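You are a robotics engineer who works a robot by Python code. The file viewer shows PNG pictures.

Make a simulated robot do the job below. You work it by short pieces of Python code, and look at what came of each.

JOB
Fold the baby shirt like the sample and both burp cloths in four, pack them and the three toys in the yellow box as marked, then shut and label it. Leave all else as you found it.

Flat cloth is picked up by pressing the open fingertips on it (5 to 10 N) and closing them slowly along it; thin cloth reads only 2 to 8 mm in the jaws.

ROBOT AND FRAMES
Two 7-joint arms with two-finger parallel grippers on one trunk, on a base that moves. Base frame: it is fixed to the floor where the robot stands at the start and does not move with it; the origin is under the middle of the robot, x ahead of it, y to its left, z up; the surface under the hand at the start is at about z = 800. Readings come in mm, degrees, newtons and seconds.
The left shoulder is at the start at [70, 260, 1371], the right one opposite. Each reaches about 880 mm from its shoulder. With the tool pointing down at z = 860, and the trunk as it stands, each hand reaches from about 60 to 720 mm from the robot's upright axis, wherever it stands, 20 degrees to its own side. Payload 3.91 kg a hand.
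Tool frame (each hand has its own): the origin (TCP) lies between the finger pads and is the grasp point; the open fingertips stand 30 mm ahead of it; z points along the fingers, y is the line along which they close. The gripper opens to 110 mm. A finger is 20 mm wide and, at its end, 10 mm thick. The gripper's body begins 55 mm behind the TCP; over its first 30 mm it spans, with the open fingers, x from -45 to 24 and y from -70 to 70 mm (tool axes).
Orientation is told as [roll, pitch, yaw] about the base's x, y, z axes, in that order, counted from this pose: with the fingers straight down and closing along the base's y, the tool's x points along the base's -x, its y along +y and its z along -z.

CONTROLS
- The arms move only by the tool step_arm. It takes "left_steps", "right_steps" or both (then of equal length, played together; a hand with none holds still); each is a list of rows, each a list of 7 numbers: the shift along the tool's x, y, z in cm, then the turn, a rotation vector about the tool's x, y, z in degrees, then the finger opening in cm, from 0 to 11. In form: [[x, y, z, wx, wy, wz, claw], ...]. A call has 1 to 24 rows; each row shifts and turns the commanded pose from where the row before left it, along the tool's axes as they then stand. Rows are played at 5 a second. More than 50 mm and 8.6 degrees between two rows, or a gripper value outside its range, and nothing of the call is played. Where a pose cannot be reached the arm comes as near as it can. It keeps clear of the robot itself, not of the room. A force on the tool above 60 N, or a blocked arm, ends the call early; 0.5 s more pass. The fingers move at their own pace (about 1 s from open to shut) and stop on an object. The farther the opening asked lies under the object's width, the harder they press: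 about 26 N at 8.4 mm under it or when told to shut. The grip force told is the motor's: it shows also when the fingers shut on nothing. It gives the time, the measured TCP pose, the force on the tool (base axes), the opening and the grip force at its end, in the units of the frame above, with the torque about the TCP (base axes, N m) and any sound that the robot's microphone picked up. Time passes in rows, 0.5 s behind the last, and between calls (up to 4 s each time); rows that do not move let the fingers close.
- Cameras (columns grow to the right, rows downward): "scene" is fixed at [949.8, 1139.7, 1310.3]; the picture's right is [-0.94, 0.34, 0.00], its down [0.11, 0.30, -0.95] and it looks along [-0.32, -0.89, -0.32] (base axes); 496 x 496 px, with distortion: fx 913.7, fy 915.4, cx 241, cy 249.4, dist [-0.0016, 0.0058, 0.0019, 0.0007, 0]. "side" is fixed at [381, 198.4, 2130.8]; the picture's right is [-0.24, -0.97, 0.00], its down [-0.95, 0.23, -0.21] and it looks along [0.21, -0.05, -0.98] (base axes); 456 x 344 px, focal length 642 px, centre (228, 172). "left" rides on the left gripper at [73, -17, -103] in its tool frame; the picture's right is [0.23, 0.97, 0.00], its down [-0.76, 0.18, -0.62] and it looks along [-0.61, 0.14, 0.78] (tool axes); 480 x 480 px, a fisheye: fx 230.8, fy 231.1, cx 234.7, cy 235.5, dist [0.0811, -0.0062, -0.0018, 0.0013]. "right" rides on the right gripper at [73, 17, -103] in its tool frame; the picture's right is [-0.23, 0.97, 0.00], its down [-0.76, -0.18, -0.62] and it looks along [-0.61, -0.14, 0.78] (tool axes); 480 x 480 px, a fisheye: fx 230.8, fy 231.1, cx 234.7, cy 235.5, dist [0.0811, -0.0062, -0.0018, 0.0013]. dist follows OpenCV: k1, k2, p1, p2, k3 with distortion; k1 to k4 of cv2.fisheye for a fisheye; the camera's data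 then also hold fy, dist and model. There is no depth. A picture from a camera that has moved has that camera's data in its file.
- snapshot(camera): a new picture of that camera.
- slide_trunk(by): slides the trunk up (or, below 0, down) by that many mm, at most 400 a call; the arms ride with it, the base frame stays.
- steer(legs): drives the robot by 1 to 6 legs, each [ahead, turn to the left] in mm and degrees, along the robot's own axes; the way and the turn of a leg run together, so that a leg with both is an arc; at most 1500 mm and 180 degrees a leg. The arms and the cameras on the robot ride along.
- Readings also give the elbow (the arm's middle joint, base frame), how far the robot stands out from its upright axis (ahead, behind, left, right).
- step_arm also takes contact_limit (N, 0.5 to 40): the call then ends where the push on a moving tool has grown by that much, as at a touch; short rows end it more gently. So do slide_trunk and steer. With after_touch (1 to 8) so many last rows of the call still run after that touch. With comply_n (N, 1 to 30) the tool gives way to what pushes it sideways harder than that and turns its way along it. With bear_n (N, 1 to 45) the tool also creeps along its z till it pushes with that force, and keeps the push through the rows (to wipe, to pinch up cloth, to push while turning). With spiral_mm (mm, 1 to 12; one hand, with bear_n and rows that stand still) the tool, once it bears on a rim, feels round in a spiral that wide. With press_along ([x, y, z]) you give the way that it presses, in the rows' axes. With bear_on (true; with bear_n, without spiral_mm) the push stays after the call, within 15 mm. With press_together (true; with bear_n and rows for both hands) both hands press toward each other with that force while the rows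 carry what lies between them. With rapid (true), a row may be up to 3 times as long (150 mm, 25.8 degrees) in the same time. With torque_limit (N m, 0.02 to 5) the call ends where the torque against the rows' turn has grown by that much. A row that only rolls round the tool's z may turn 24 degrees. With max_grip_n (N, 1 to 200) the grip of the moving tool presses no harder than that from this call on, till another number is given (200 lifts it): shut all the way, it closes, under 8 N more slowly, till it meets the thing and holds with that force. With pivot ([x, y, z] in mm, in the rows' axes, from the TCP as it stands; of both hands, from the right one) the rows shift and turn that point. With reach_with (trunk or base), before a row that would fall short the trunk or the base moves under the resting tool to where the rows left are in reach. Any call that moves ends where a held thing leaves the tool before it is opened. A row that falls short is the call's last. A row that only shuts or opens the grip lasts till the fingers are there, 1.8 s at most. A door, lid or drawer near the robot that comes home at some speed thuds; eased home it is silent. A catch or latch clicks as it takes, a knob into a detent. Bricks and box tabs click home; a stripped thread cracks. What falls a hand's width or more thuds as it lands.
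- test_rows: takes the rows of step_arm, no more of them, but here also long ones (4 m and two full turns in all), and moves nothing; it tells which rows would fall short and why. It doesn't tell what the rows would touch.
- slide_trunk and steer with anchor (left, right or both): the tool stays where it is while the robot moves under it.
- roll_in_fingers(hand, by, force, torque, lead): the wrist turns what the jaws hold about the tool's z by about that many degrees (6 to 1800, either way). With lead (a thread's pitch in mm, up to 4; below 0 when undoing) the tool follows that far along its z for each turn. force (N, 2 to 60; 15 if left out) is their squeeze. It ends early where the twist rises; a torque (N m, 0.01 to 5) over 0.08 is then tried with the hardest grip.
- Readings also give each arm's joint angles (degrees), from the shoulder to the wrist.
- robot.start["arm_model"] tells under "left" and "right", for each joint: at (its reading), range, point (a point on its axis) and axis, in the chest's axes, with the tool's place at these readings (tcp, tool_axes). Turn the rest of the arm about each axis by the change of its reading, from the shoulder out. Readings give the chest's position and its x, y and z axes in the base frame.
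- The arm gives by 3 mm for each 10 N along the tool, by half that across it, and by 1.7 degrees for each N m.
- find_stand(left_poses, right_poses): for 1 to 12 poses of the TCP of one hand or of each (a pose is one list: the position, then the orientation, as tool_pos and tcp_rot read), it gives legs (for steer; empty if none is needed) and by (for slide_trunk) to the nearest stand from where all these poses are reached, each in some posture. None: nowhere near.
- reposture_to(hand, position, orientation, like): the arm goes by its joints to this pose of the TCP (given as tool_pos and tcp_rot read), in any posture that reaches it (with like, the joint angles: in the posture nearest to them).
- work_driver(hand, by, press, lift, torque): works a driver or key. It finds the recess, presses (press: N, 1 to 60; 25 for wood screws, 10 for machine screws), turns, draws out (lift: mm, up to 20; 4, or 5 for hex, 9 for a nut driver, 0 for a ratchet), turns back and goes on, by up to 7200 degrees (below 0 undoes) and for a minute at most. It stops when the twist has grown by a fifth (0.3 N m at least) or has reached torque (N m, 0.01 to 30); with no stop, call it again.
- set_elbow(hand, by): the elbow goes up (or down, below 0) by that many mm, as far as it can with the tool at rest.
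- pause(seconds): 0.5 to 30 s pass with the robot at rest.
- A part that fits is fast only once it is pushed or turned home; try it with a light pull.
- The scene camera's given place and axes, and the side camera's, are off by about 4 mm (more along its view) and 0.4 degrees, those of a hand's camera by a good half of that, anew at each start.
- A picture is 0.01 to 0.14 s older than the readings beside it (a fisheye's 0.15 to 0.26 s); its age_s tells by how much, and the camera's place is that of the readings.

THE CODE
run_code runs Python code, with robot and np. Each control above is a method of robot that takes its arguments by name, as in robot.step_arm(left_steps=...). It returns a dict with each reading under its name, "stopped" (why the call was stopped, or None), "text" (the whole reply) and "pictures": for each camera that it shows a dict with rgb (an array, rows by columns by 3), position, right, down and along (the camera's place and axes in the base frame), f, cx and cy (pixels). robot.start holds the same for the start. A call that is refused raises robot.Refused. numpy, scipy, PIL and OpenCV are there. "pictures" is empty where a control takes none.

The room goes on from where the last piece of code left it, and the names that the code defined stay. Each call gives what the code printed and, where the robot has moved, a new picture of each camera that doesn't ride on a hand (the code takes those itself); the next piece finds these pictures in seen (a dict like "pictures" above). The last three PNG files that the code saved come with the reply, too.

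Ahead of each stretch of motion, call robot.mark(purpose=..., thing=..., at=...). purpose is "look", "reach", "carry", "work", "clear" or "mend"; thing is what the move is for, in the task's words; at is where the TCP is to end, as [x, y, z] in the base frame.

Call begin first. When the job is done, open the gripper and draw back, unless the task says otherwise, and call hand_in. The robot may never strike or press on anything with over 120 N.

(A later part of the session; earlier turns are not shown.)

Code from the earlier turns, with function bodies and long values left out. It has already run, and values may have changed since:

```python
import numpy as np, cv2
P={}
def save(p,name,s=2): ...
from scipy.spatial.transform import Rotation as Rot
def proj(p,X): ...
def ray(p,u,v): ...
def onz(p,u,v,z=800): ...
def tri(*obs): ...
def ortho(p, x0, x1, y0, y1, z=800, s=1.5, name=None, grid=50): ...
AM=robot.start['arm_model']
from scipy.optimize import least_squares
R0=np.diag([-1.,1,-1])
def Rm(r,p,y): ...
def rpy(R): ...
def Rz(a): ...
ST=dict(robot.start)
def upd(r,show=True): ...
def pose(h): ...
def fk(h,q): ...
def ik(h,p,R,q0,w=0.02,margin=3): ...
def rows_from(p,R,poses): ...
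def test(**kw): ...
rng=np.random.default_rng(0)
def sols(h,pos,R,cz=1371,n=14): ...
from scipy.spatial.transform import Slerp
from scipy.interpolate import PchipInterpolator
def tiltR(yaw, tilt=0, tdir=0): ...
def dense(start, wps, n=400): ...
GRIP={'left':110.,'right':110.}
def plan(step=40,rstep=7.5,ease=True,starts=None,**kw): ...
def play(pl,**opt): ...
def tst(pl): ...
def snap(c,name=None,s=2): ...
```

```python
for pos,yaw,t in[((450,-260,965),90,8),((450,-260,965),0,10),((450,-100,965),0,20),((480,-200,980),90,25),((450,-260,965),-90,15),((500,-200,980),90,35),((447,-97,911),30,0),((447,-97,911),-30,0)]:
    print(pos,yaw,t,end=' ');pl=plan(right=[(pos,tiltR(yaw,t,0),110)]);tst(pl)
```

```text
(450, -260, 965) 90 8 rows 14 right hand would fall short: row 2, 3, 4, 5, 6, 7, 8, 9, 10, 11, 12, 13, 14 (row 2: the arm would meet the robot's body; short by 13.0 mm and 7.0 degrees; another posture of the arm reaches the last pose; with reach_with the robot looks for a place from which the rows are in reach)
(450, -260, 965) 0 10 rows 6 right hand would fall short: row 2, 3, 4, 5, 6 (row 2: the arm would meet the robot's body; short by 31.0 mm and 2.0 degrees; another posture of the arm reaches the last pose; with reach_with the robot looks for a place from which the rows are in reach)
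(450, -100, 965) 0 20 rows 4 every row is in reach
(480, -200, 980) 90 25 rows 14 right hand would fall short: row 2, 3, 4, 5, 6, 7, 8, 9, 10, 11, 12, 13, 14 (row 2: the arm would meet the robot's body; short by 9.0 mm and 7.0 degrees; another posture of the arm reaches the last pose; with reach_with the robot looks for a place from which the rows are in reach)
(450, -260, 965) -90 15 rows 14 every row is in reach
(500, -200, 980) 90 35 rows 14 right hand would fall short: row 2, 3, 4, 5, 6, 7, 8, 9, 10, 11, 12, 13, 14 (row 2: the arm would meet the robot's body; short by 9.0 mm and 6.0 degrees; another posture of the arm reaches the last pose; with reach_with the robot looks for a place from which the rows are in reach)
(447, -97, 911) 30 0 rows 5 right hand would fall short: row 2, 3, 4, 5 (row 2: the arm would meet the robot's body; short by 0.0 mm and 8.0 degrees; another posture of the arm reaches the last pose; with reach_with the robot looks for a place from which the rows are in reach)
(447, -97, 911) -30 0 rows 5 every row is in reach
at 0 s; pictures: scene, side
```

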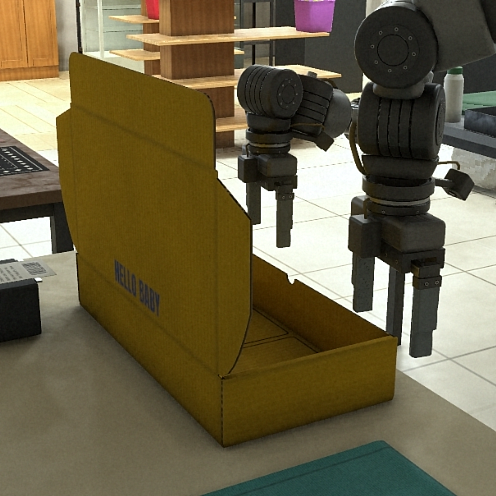

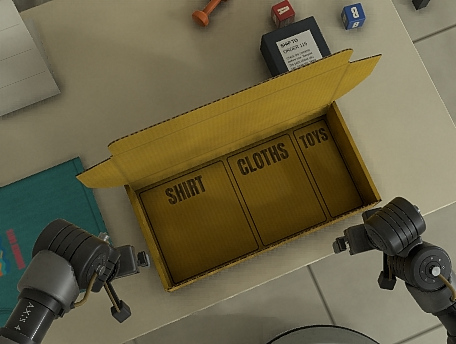

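```python
q0=np.array(ST['right_joint angles'])
for pos,yaw,t in[((430,-180,1020),90,0),((430,-180,1040),90,10),((450,-200,1050),70,10)]:
    s=sols('right',pos,tiltR(yaw,t,0),n=20)
    print(pos,yaw,t)
    for mg,q,el in s[:6]: print('   ',round(mg),q.round(),el.round())
    q1=s[0][1]
    for a in np.linspace(0,1,9):
        p,R,pts=fk('right',q0+(q1-q0)*a);print('      ',(p+[0,0,1371]).round(),(p+R[:,2]*30+[0,0,1371]).round(),R[:,2].round(2))
```

```text
(430, -180, 1020) 90 0
    11 [  90.   26. -109.  118.  -73.   -9.   90.] [ 422. -402. 1359.]
    3 [ 110.   12. -144.  119.  -38.   -4.   96.] [ 430. -323. 1472.]
    3 [  84.   28. -100.  117.  -81.  -11.   89.] [ 416. -409. 1328.]
    3 [  84.   28. -100.  117.  -81.  -11.   89.] [ 416. -409. 1328.]
       [447. -97. 912.] [447. -97. 882.] [ 0.  0. -1.]
       [528. -52. 984.] [541. -51. 957.] [ 0.41  0.02 -0.91]
       [ 565.    8. 1056.] [ 585.   13. 1034.] [ 0.67  0.17 -0.72]
       [ 560.   64. 1102.] [ 582.   75. 1085.] [ 0.73  0.39 -0.56]
       [ 528.   96. 1110.] [ 547.  113. 1095.] [ 0.64  0.57 -0.52]
       [ 491.   88. 1085.] [ 505.  107. 1067.] [ 0.47  0.64 -0.61]
       [ 463.   34. 1046.] [ 472.   50. 1023.] [ 0.29  0.55 -0.78]
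       [ 446.  -61. 1019.] [450. -52. 990.] [ 0.14  0.31 -0.94]
       [ 430. -180. 1020.] [ 430. -180.  990.] [-0.  0. -1.]
(430, -180, 1040) 90 10
    18 [  98.   23. -119.  126.  -66.  -19.  100.] [ 426. -385. 1407.]
    17 [ 105.   19. -130.  127.  -56.  -18.  100.] [ 428. -362. 1444.]
    3 [  88.   27. -103.  126.  -81.  -20.   99.] [ 420. -405. 1351.]
    3 [  88.   27. -103.  126.  -81.  -20.   99.] [ 420. -405. 1351.]
    3 [  88.   27. -103.  126.  -81.  -20.   99.] [ 420. -405. 1351.]
    3 [  88.   27. -103.  126.  -81.  -20.   99.] [ 420. -405. 1351.]
       [447. -97. 912.] [447. -97. 882.] [ 0.  0. -1.]
       [528. -44. 998.] [541. -43. 971.] [ 0.43  0.03 -0.9 ]
       [ 559.   22. 1081.] [ 580.   27. 1061.] [ 0.7   0.19 -0.69]
       [ 545.   81. 1134.] [ 568.   94. 1119.] [ 0.76  0.41 -0.51]
       [ 506.  115. 1144.] [ 526.  133. 1130.] [ 0.66  0.59 -0.45]
       [ 467.  106. 1116.] [ 482.  126. 1099.] [ 0.51  0.67 -0.55]
       [ 443.   49. 1072.] [ 454.   66. 1050.] [ 0.36  0.58 -0.73]
       [ 435.  -52. 1040.] [ 443.  -42. 1013.] [ 0.26  0.33 -0.91]
       [ 430. -180. 1040.] [ 435. -180. 1010.] [ 0.17  0.   -0.98]
(450, -200, 1050) 70 10
    17 [  98.   28. -117.  124.  -67.  -16.  113.] [ 415. -413. 1408.]
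    4 [ 113.   16. -143.  125.  -41.  -14.  116.] [ 418. -348. 1494.]
    3 [  88.   31. -101.  123.  -81.  -18.  112.] [ 410. -429. 1356.]
    3 [  88.   31. -101.  123.  -81.  -18.  112.] [ 410. -429. 1356.]
    3 [  88.   31. -101.  123.  -81.  -18.  112.] [ 410. -429. 1356.]
    3 [  88.   31. -101.  123.  -81.  -18.  112.] [ 410. -429. 1356.]
       [447. -97. 912.] [447. -97. 882.] [ 0.  0. -1.]
       [531. -50. 995.] [544. -50. 968.] [ 0.43  0.02 -0.9 ]
       [ 567.   10. 1076.] [ 588.   15. 1055.] [ 0.7   0.17 -0.69]
       [ 559.   64. 1128.] [ 582.   76. 1112.] [ 0.77  0.38 -0.52]
       [ 528.   94. 1138.] [ 548.  110. 1124.] [ 0.68  0.56 -0.47]
       [ 495.   82. 1113.] [ 511.  101. 1096.] [ 0.54  0.63 -0.56]
       [ 474.   23. 1074.] [ 486.   40. 1052.] [ 0.4   0.54 -0.74]
       [ 463.  -76. 1048.] [ 471.  -67. 1021.] [ 0.29  0.31 -0.91]
       [ 450. -200. 1050.] [ 455. -200. 1020.] [ 0.17  0.   -0.98]
at 0 s; pictures: none, as the robot has not moved
```

```python
robot.mark(purpose='reach',thing='baby shirt',at=[440,-180,1030])
R=tiltR(90,5,0)
q,e=ik('right',np.array([440,-180,1030-1371.]),R,np.array([96,24,-116,122,-68,-14,95.]));print(q,e)
r=upd(robot.reposture_to(hand='right',position=[440,-180,1030],orientation=[float(x) for x in rpy(R)],like=[float(x) for x in q]))
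p=snap('right','right.png');P['r1']=p
ortho(p,-900,1400,-1400,2000,0,0.35,'f_right.png',grid=200)
```

```text
[  95.32457906   24.73581837 -115.95954355  120.19469722  -67.17290619
  -12.37807817   92.87879875] 0.0006151602948137522
t 3.5 stopped: None base [-0.5, 2.0, 0.1] chest [0.1, -0.2, 1372.4]
  left [505.1, 380.9, 959.5] [-0.1, 0.0, -0.1] F [-0.1, 0.2, 0.1] gap 110.0 0.1 q [78, 48, -101, 91, -70, -8, 132] el [338.0, 522.0, 1309.0]
  right [440.3, -180.7, 1029.6] [-4.9, 0.0, 90.1] F [-0.3, 0.1, -0.2] gap 110.0 0.1 q [95, 25, -116, 120, -68, -12, 92] el [425.0, -395.0, 1389.0]
at 4 s; pictures: scene, side, right.png, f_right.png
```

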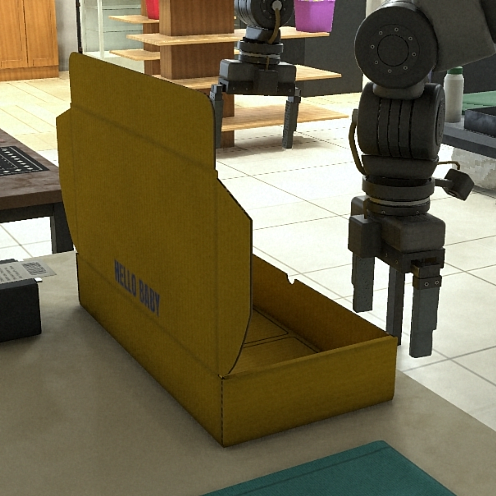

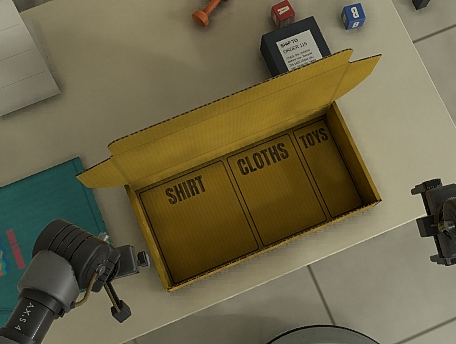

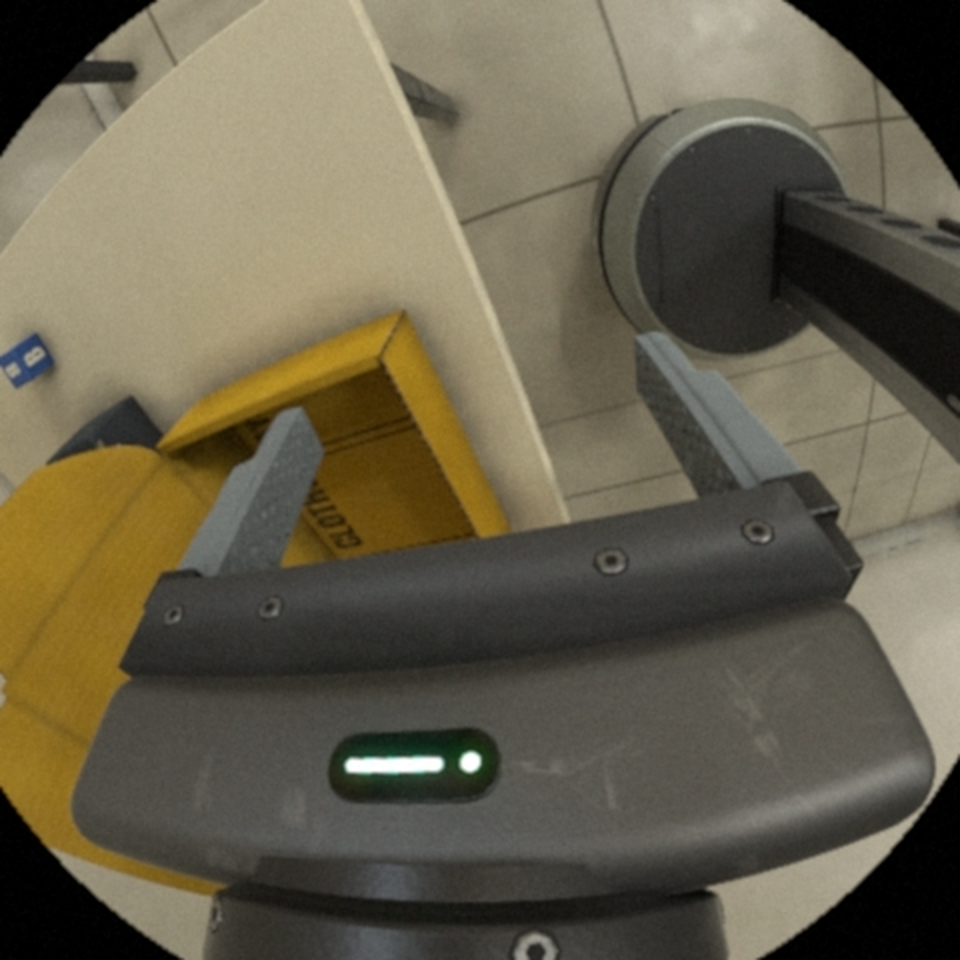

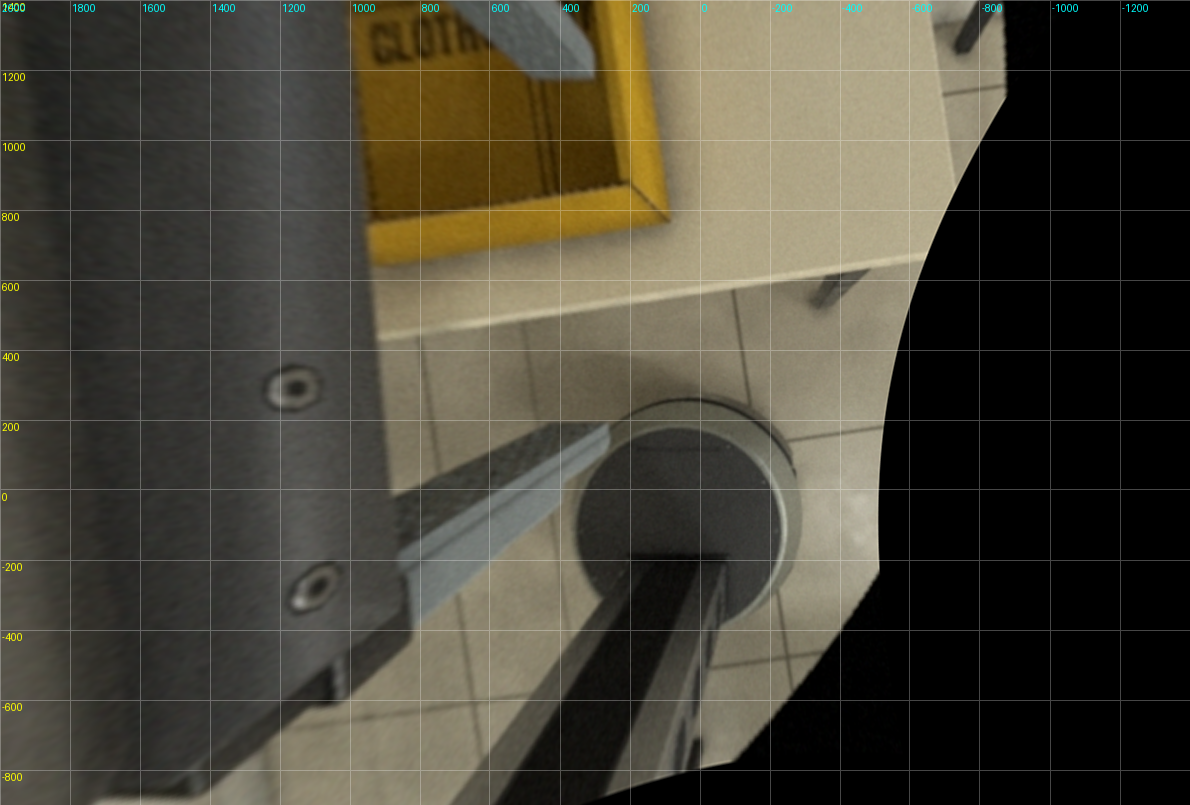

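```python
def px(u,v,s): return ((u+.5)/s-.5,(v+.5)/s-.5)
sc,sd=P['scene'],P['side']
a=onz(sd,*px(400,1020,3),800);b=onz(sd,*px(1360,608,3),800)
TH=np.degrees(np.arctan2(b[0]-a[0],a[1]-b[1]));print(a,b,TH)
TH=8.7
def T(X): return Rz(-TH)@np.asarray(X,float)
def B(*X): return Rz(TH)@np.asarray(X if len(X)==3 else X[0],float)
for n,A,S in[('BLtop',(535,905),(378,557)),('FLtop',(950,808),(500,874)),('BRtop',(185,605),(1003,303)),('flapL',(601,527),(230,528)),('foldL',(520,408),(335,468)),('flapR',(136,283),(1144,163)),('tuckTL',(500,220),(335,422)),('tuckTR',(180,125),(1050,148))]:
    X,e=tri((sc,*px(*A,2.4)),(sd,*px(*S,3)));print(n,T(X).round(),e)
for n,A in[('BLbot',(537,1072)),('FLbot',(943,958)),('BRbot',(195,732)),('hemfar',(915,1057))]: print(n,T(onz(sc,*px(*A,2.4))).round())
print('FRbot',T(onz(P['r1'],*px(403,311,2))).round(),T(onz(P['right'],*px(407,448,2))).round(),'table corner',T(onz(P['right'],*px(97,490,2))).round())
print('FRtop',T(tri((P['r1'],*px(381,359,2)),(sd,*px(1143,600,3)))[0]).round())
print('wall',T(onz(P['r1'],*px(870,545,2),0)).round(),T(onz(P['r1'],*px(950,512,2),0)).round())
print('legs',T(onz(P['right'],*px(372,250,2),0)).round(),T(onz(P['right'],*px(210,356,2),0)).round(),T(onz(P['r1'],*px(133,72,2),0)).round())
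print('edge',T(a).round(),T(b).round(),'far',T(onz(sd,*px(100,25,3))).round(),'right',T(onz(sd,*px(1240,130,3))).round())
def orthoT(p,u0,u1,v0,v1,z=800,s=1.5,name=None,grid=50):
    q=dict(p)
    for k in('position','right','down','along'): q[k]=T(p[k])
    return ortho(q,u0,u1,v0,v1,z,s,name,grid)
_=orthoT(P['left'],400,900,200,800,802,2,'o_left.png')
```

```text
[372.00257981 397.07955473 800.        ] [ 484.89739705 -313.62782579  800.        ] 9.025937379367427
BLtop [715. 229. 884.] [7.7, 7.7]
FLtop [492. 228. 883.] [7.9, 7.9]
BRtop [ 718. -225.  885.] [7.9, 7.9]
flapL [ 717.  286. 1069.] [6.5, 6.5]
foldL [ 717.  218. 1101.] [5.8, 5.8]
flapR [ 719. -283. 1070.] [6.9, 6.9]
tuckTL [ 718.  204. 1174.] [5.8, 5.8]
tuckTR [ 715. -200. 1171.] [5.4, 5.4]
BLbot [718. 218. 800.]
FLbot [494. 218. 800.]
BRbot [ 720. -240.  800.]
hemfar [563. 288. 800.]
FRbot [ 490. -230.  800.] [ 486. -227.  800.] table corner [ 428. -463.  800.]
FRtop [ 491. -225.  872.]
wall [-653. 1421.    0.] [-1066.  1368.     0.]
legs [ 467. -405.    0.] [ 511. -911.    0.] [1130. -922.    0.]
edge [428. 336. 800.] [ 432. -383.  800.] far [1189.  288.  800.] right [ 786. -463.  800.]
at 4 s; pictures: o_left.png
```

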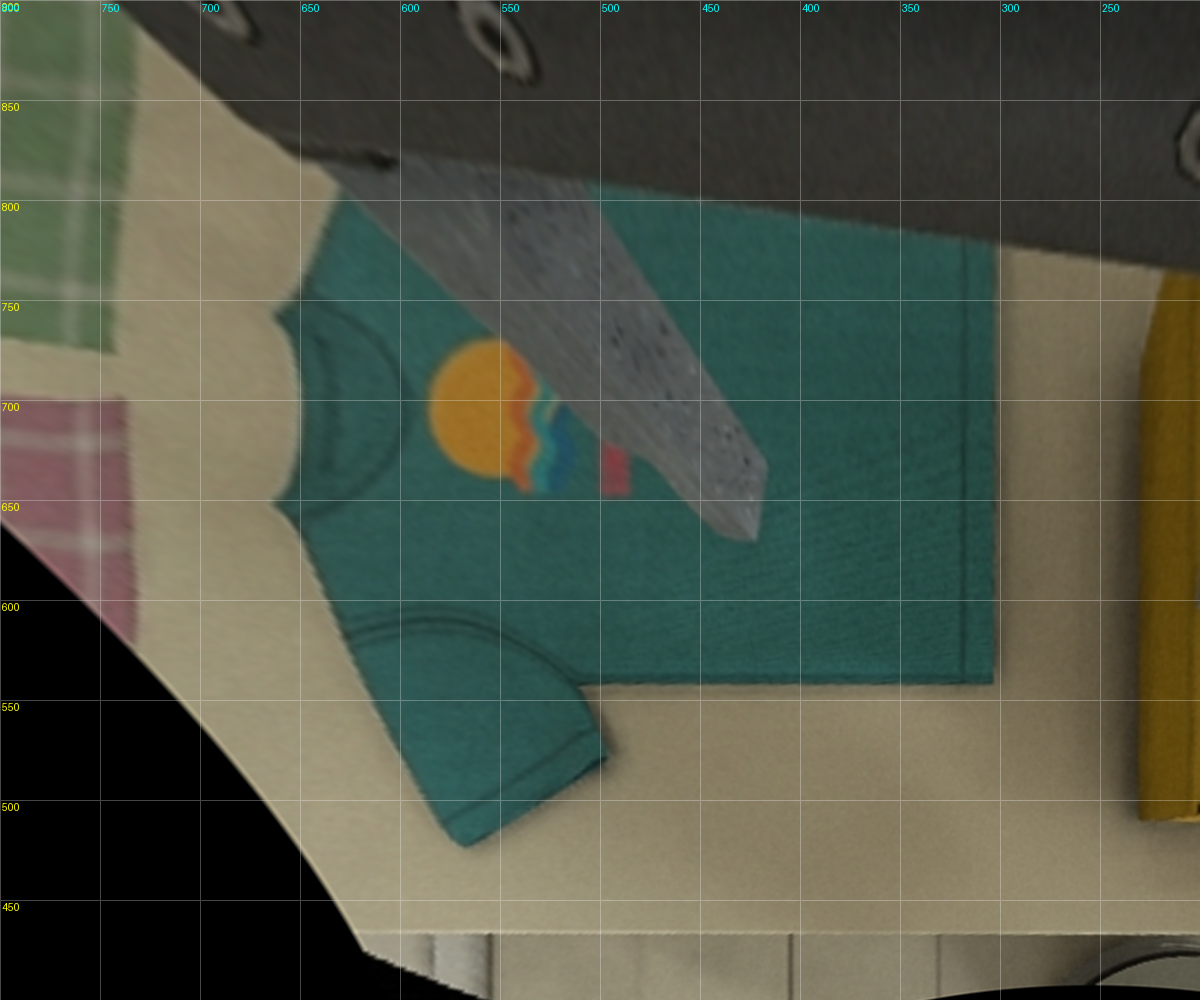

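```python
def baseT():
    x,y,h=ST['robot x, y, heading'];t=T([x,y,0]);return np.array([t[0],t[1],h-TH])
def showT():
    print('baseT',baseT().round(1),'chest z',ST['chest position'][2])
    for h in('left','right'):
        p,R=pose(h);print('  T',h,T(p).round(1),rpy(Rz(-TH)@R).round(1),'elbow',T(ST[h+'_elbow']).round())
robot.mark(purpose='reach',thing='baby shirt',at=[float(x) for x in B(798,915,960).round()])
r=upd(robot.steer(legs=[[0,98.6],[430,0],[349,-100]]));showT()
P['l2']=snap('left','left.png');P['r2']=snap('right','right.png')
```

```text
t 15.1 stopped: None base [121.2, 668.0, 1.0] chest [120.9, 664.2, 1372.3]
  left [620.3, 1052.0, 960.0] [-0.1, 0.0, 0.7] F [0.2, 0.1, -0.2] gap 110.0 0.2 q [78, 48, -101, 91, -70, -8, 132] el [451.0, 1191.0, 1309.0]
  right [563.3, 490.4, 1029.5] [-4.8, 0.0, 90.9] F [0.0, 0.2, 0.0] gap 110.0 0.1 q [95, 25, -115, 120, -68, -12, 92] el [551.0, 277.0, 1388.0]
  > cut short: leg 3
baseT [220.8 642.   -7.7] chest z 1372.3
  T left [772.3 946.1 960. ] [-0.1  0.  -8. ] elbow [ 626. 1109. 1309.]
  T right [ 631.   399.6 1029.5] [-4.8  0.  82.2] elbow [ 587.  190. 1388.]
at 15 s; pictures: scene, side, left.png, right.png
```

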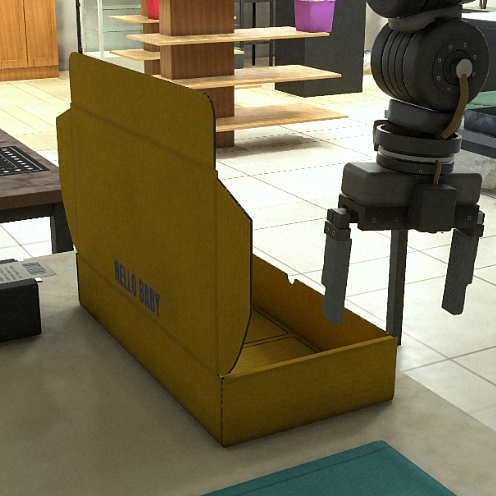

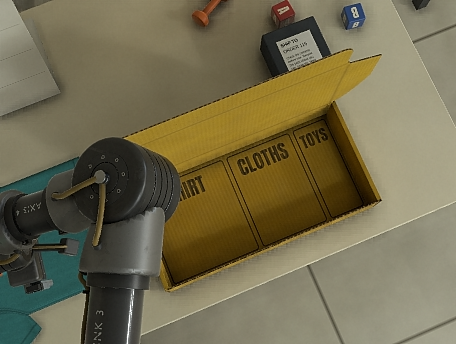

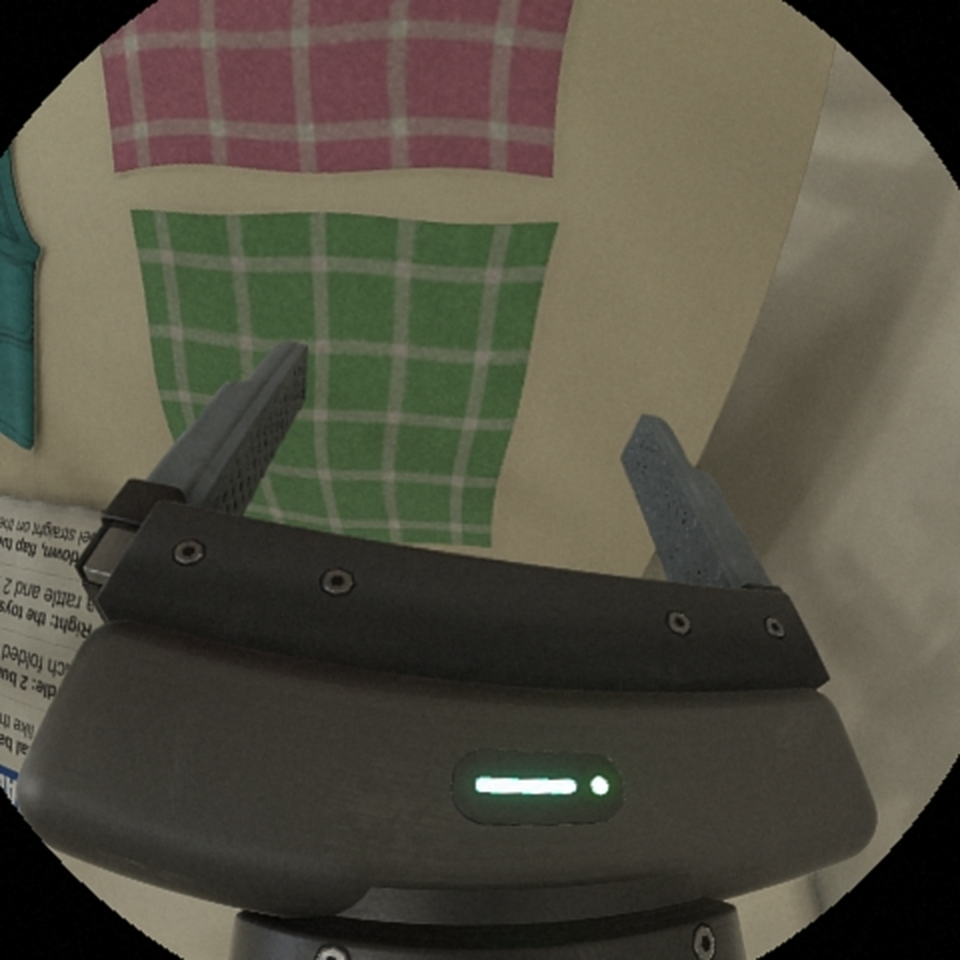

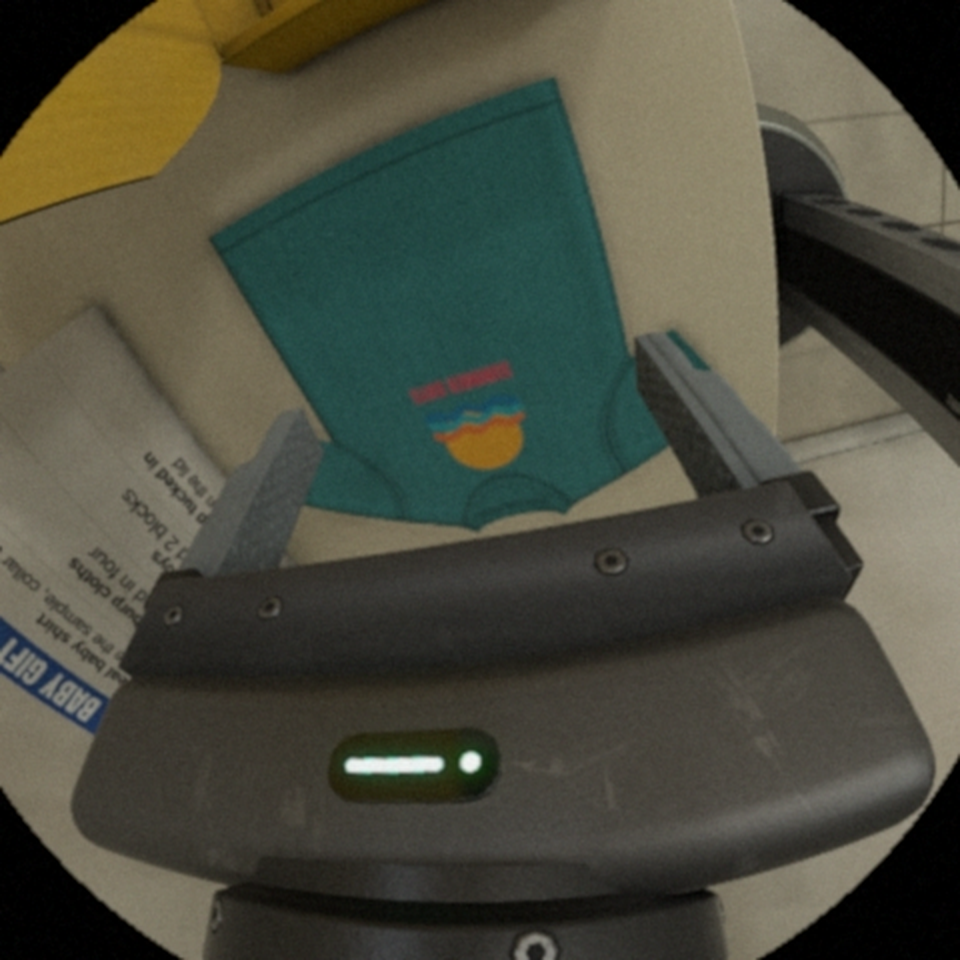

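```python
def TR(yaw,tilt=0,tdir=0): return tiltR(yaw+TH,tilt,tdir+TH)
def W(u,v,z,yaw,tilt=0,tdir=0,g=110): return (B(u,v,z),TR(yaw,tilt,tdir),g)
def mark(purpose,thing,w): robot.mark(purpose=purpose,thing=thing,at=[float(round(x)) for x in (w[0] if isinstance(w,tuple) else w)])
w=W(900,860,990,-20,35,-10)
pl=plan(left=[w]);r=tst(pl)
if 'every row' in r['text']:
    mark('look','sample and packing card',w);play(pl);showT()
    P['l3']=snap('left');save(P['l3']['rgb'][::-1,::-1].copy(),'left.png',2.5)
```

```text
rows 6 every row is in reach
t 16.8 stopped: None base [121.2, 668.0, 1.0] chest [120.5, 664.5, 1371.6]
  left [759.6, 986.4, 990.1] [6.9, -34.2, -13.3] F [0.0, 0.0, -0.3] gap 110.0 0.0 q [76, 44, -100, 91, -42, -33, 113] el [469.0, 1168.0, 1295.0]
  right [563.1, 490.6, 1029.7] [-4.9, 0.1, 90.9] F [0.0, -0.1, 0.1] gap 110.0 0.1 q [95, 25, -115, 120, -68, -12, 93] el [551.0, 276.0, 1388.0]
  > left joints allow a turn about the tool's z of: [300.0, -260.0]
baseT [220.8 642.   -7.7] chest z 1371.6
  T left [900.1 860.2 990.1] [  6.9 -34.2 -22. ] elbow [ 640. 1084. 1295.]
  T right [ 630.8  399.8 1029.7] [-4.9  0.1 82.2] elbow [ 586.  189. 1388.]
at 17 s; pictures: scene, side, left.png
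```

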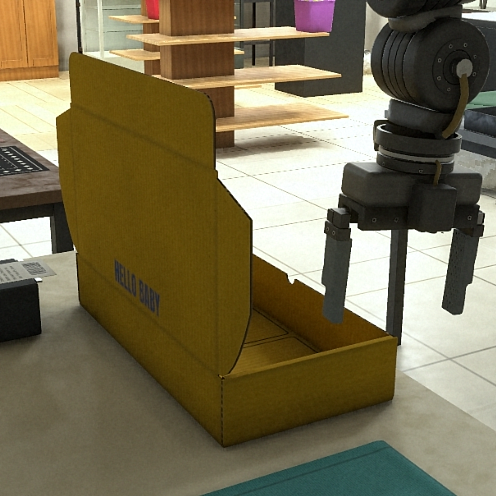

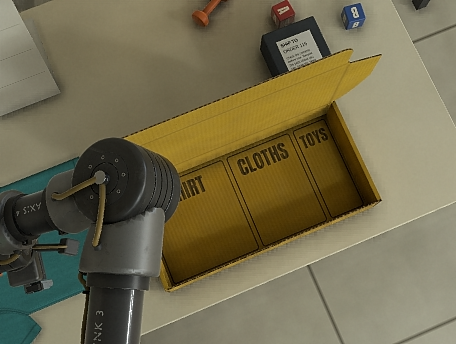

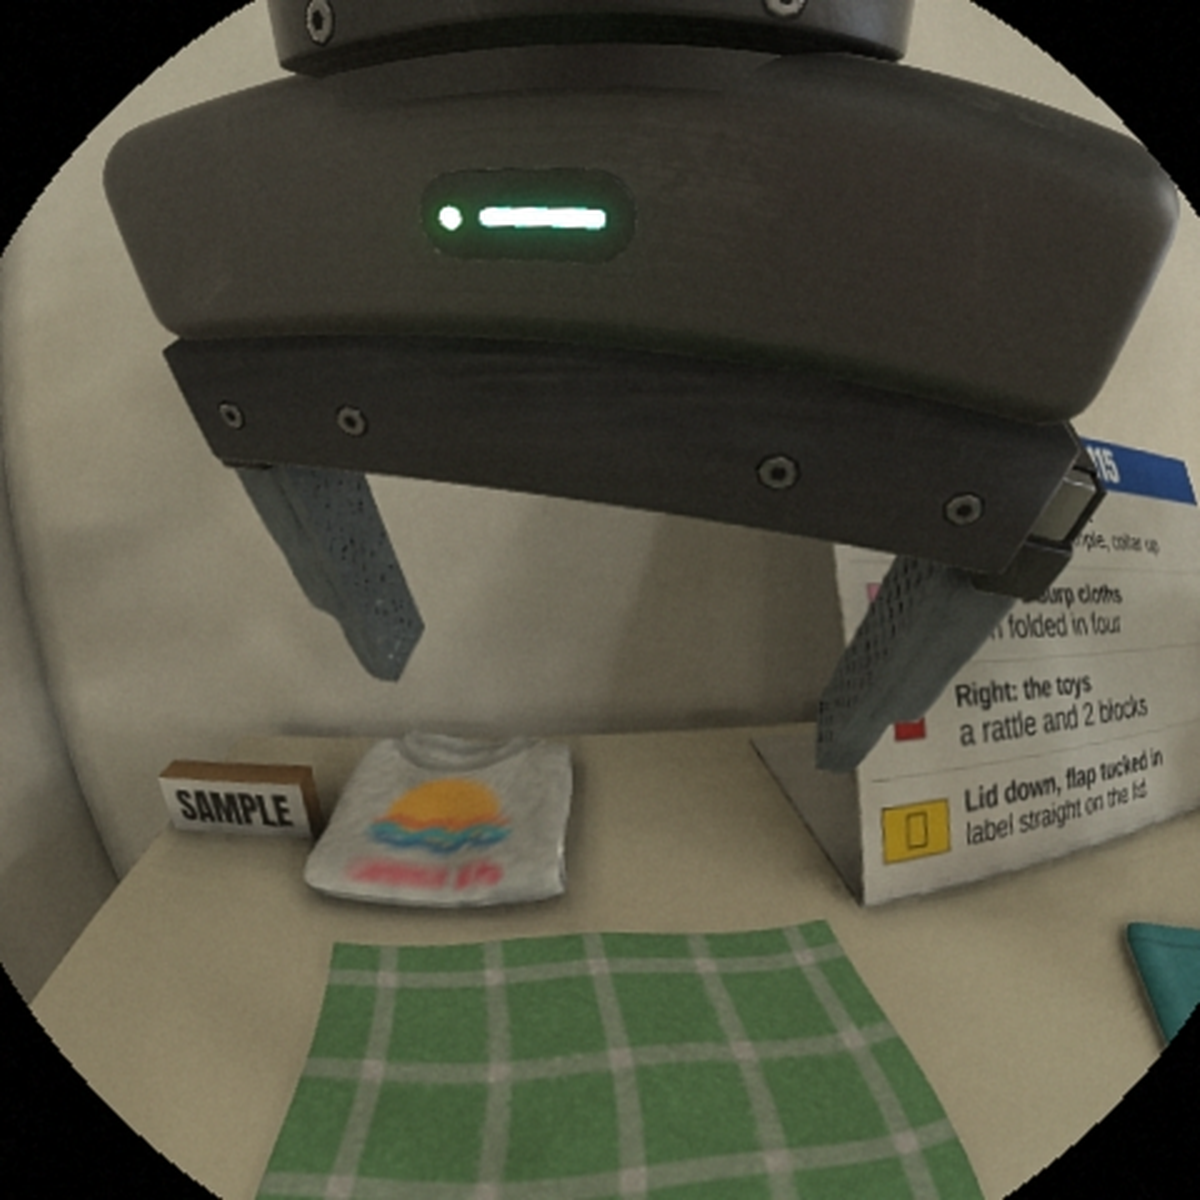

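```python
_=orthoT(P['l3'],950,1280,780,1200,815,3,'o1.png',grid=25)
_=orthoT(P['r2'],400,1000,200,780,803,1.8,'o2.png')
_=orthoT(P['l2'],520,1100,560,1200,801,1.8,'o3.png')
```

```text
at 17 s; pictures: o1.png, o2.png, o3.png
```

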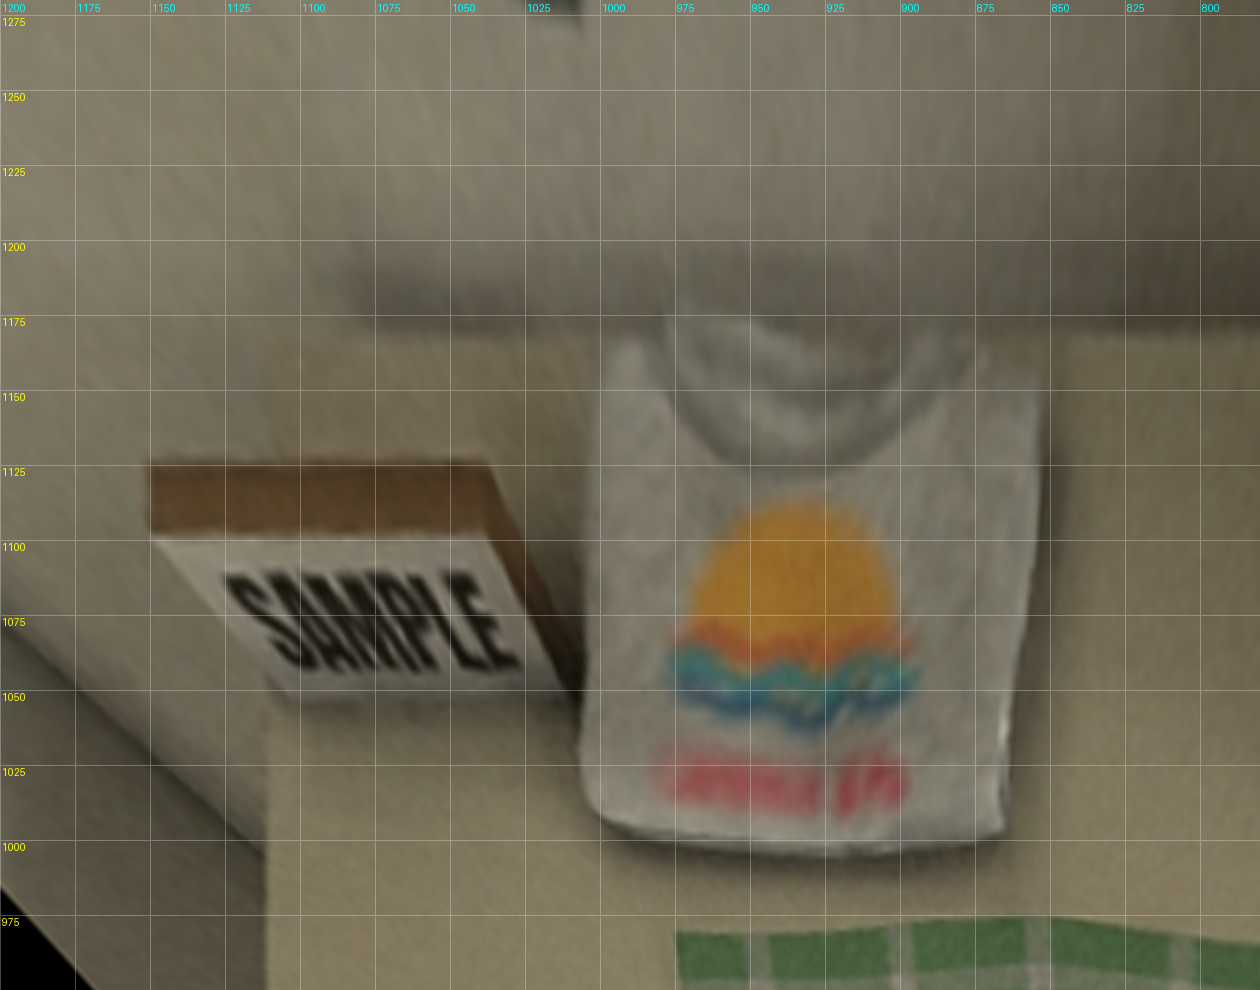

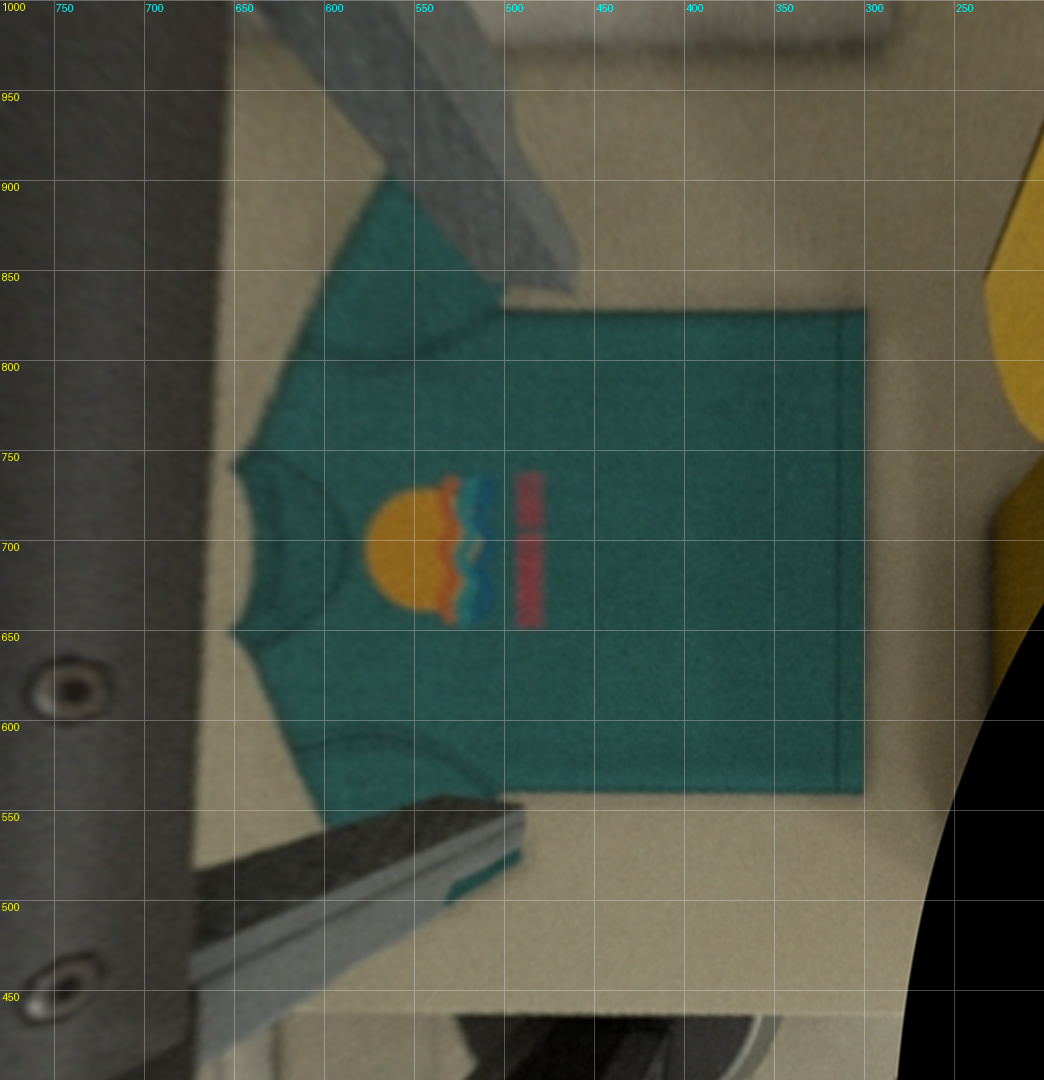

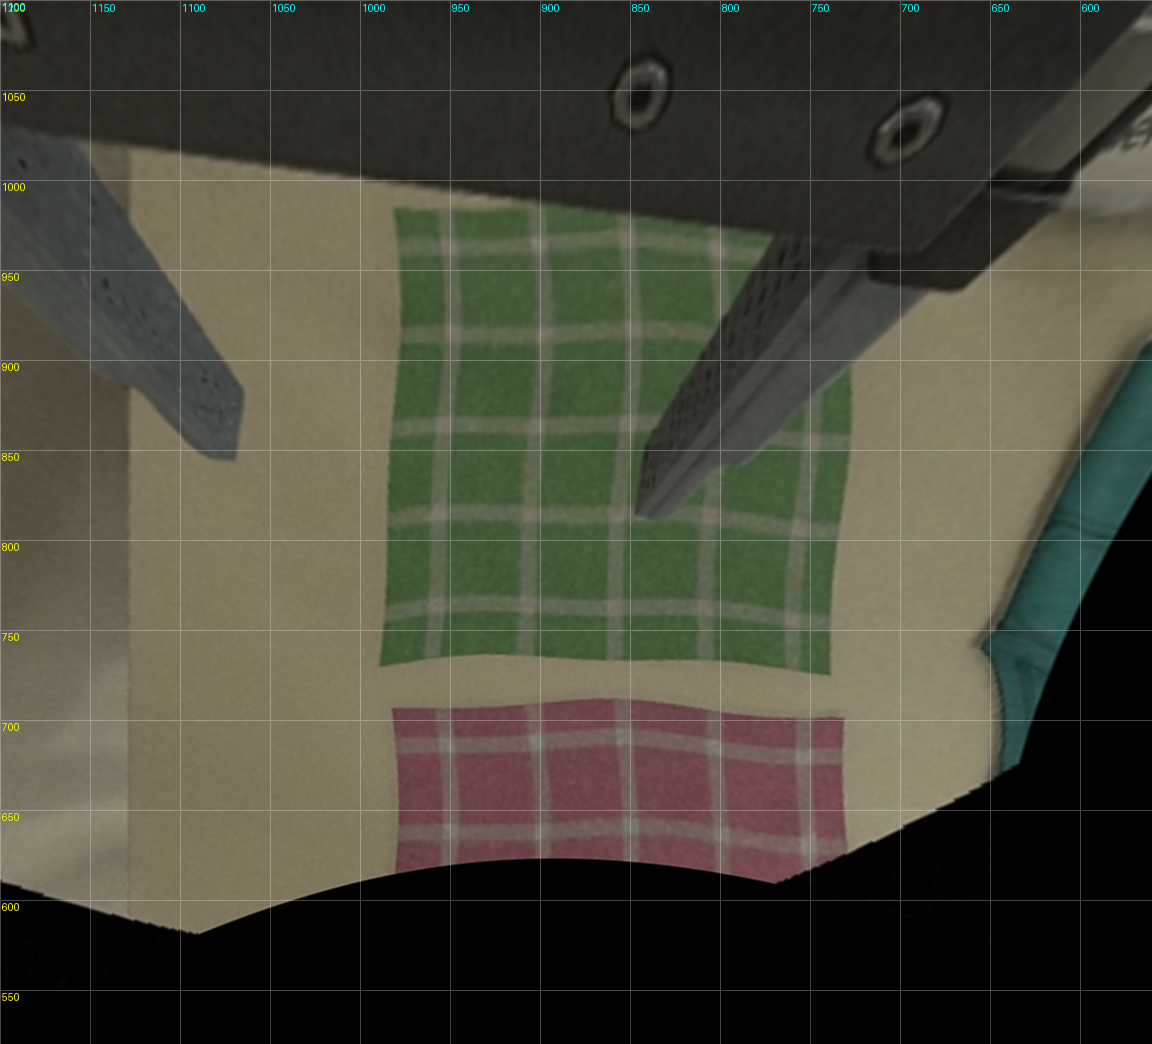

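```python
hovL=W(620,603,842,-90,g=50);hovR=W(620,330,842,90,g=50)
plA=plan(left=[W(690,650,960,-70,8,0,80),hovL],right=[W(622,345,935,90,2,0,80),hovR])
tst(plA)
test(left=[W(690,650,960,-70,8,0,80),hovL,W(640,633,965,-90),W(495,633,840,-90,20,0),W(631,633,832,-90),W(500,633,965,-90),W(615,633,840,-90,20,180)],
     right=[W(622,345,935,90,2,0,80),hovR,W(640,360,965,90),W(495,360,840,90,20,0),W(631,360,832,90),W(500,360,965,90),W(615,360,840,90,20,180)])
```

```text
rows 14 every row is in reach
every row is in reach
at 17 s; pictures: scene, side
```

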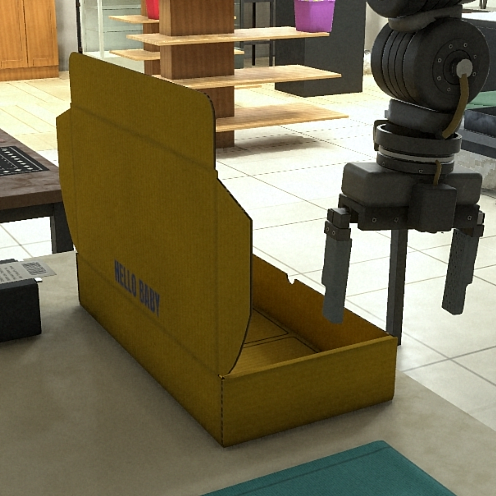

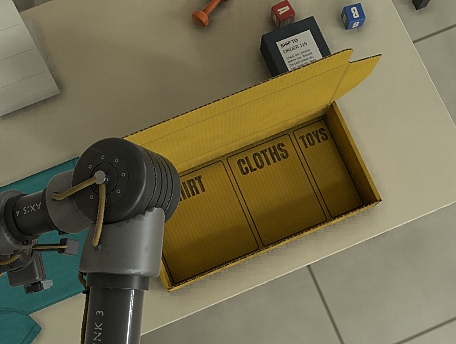

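```python
hovL=W(620,600,853,-90,g=50);hovR=W(620,331,853,90,g=50)
plA=plan(left=[W(690,650,950,-70,8,0,80),hovL],right=[W(622,345,935,90,2,0,80),hovR])
mark('reach','baby shirt',hovL);play(plA);showT()
def both(tag,s=1.5):
    a=snap('left');b=snap('right');P['l'+tag]=a;P['r'+tag]=b
    save(np.hstack([a['rgb'][:330][::-1,::-1],b['rgb'][:330][::-1,::-1]]),'both.png',s*1.1);return a,b
a,b=both('4')
_=orthoT(a,450,800,450,720,805,2.5,'o1.png',25);_=orthoT(b,450,800,230,500,805,2.5,'o2.png',25)
```

```text
t 19.9 stopped: None base [121.2, 668.0, 1.0] chest [120.6, 664.3, 1372.1]
  left [520.9, 687.5, 852.2] [0.3, 0.0, -81.7] F [0.1, 0.7, -0.1] gap 49.9 0.0 q [70, -1, -116, 86, -63, -19, 95] el [536.0, 895.0, 1227.0]
  right [562.2, 421.1, 852.4] [-0.2, -0.2, 98.8] F [-0.2, 0.1, 0.0] gap 49.9 0.1 q [75, 30, -123, 97, -50, -17, 56] el [520.0, 242.0, 1267.0]
  > left joints allow a turn about the tool's z of: [280.0, -90.0]
  > right joints allow a turn about the tool's z of: [120.0, -230.0]
baseT [220.8 642.   -7.7] chest z 1372.1
  T left [618.9 600.8 852.2] [  0.3   0.  -90.4] elbow [ 665.  804. 1227.]
  T right [619.4 331.2 852.4] [-0.2 -0.2 90.1] elbow [ 551.  161. 1267.]
at 20 s; pictures: scene, side, both.png, o1.png, o2.png
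```

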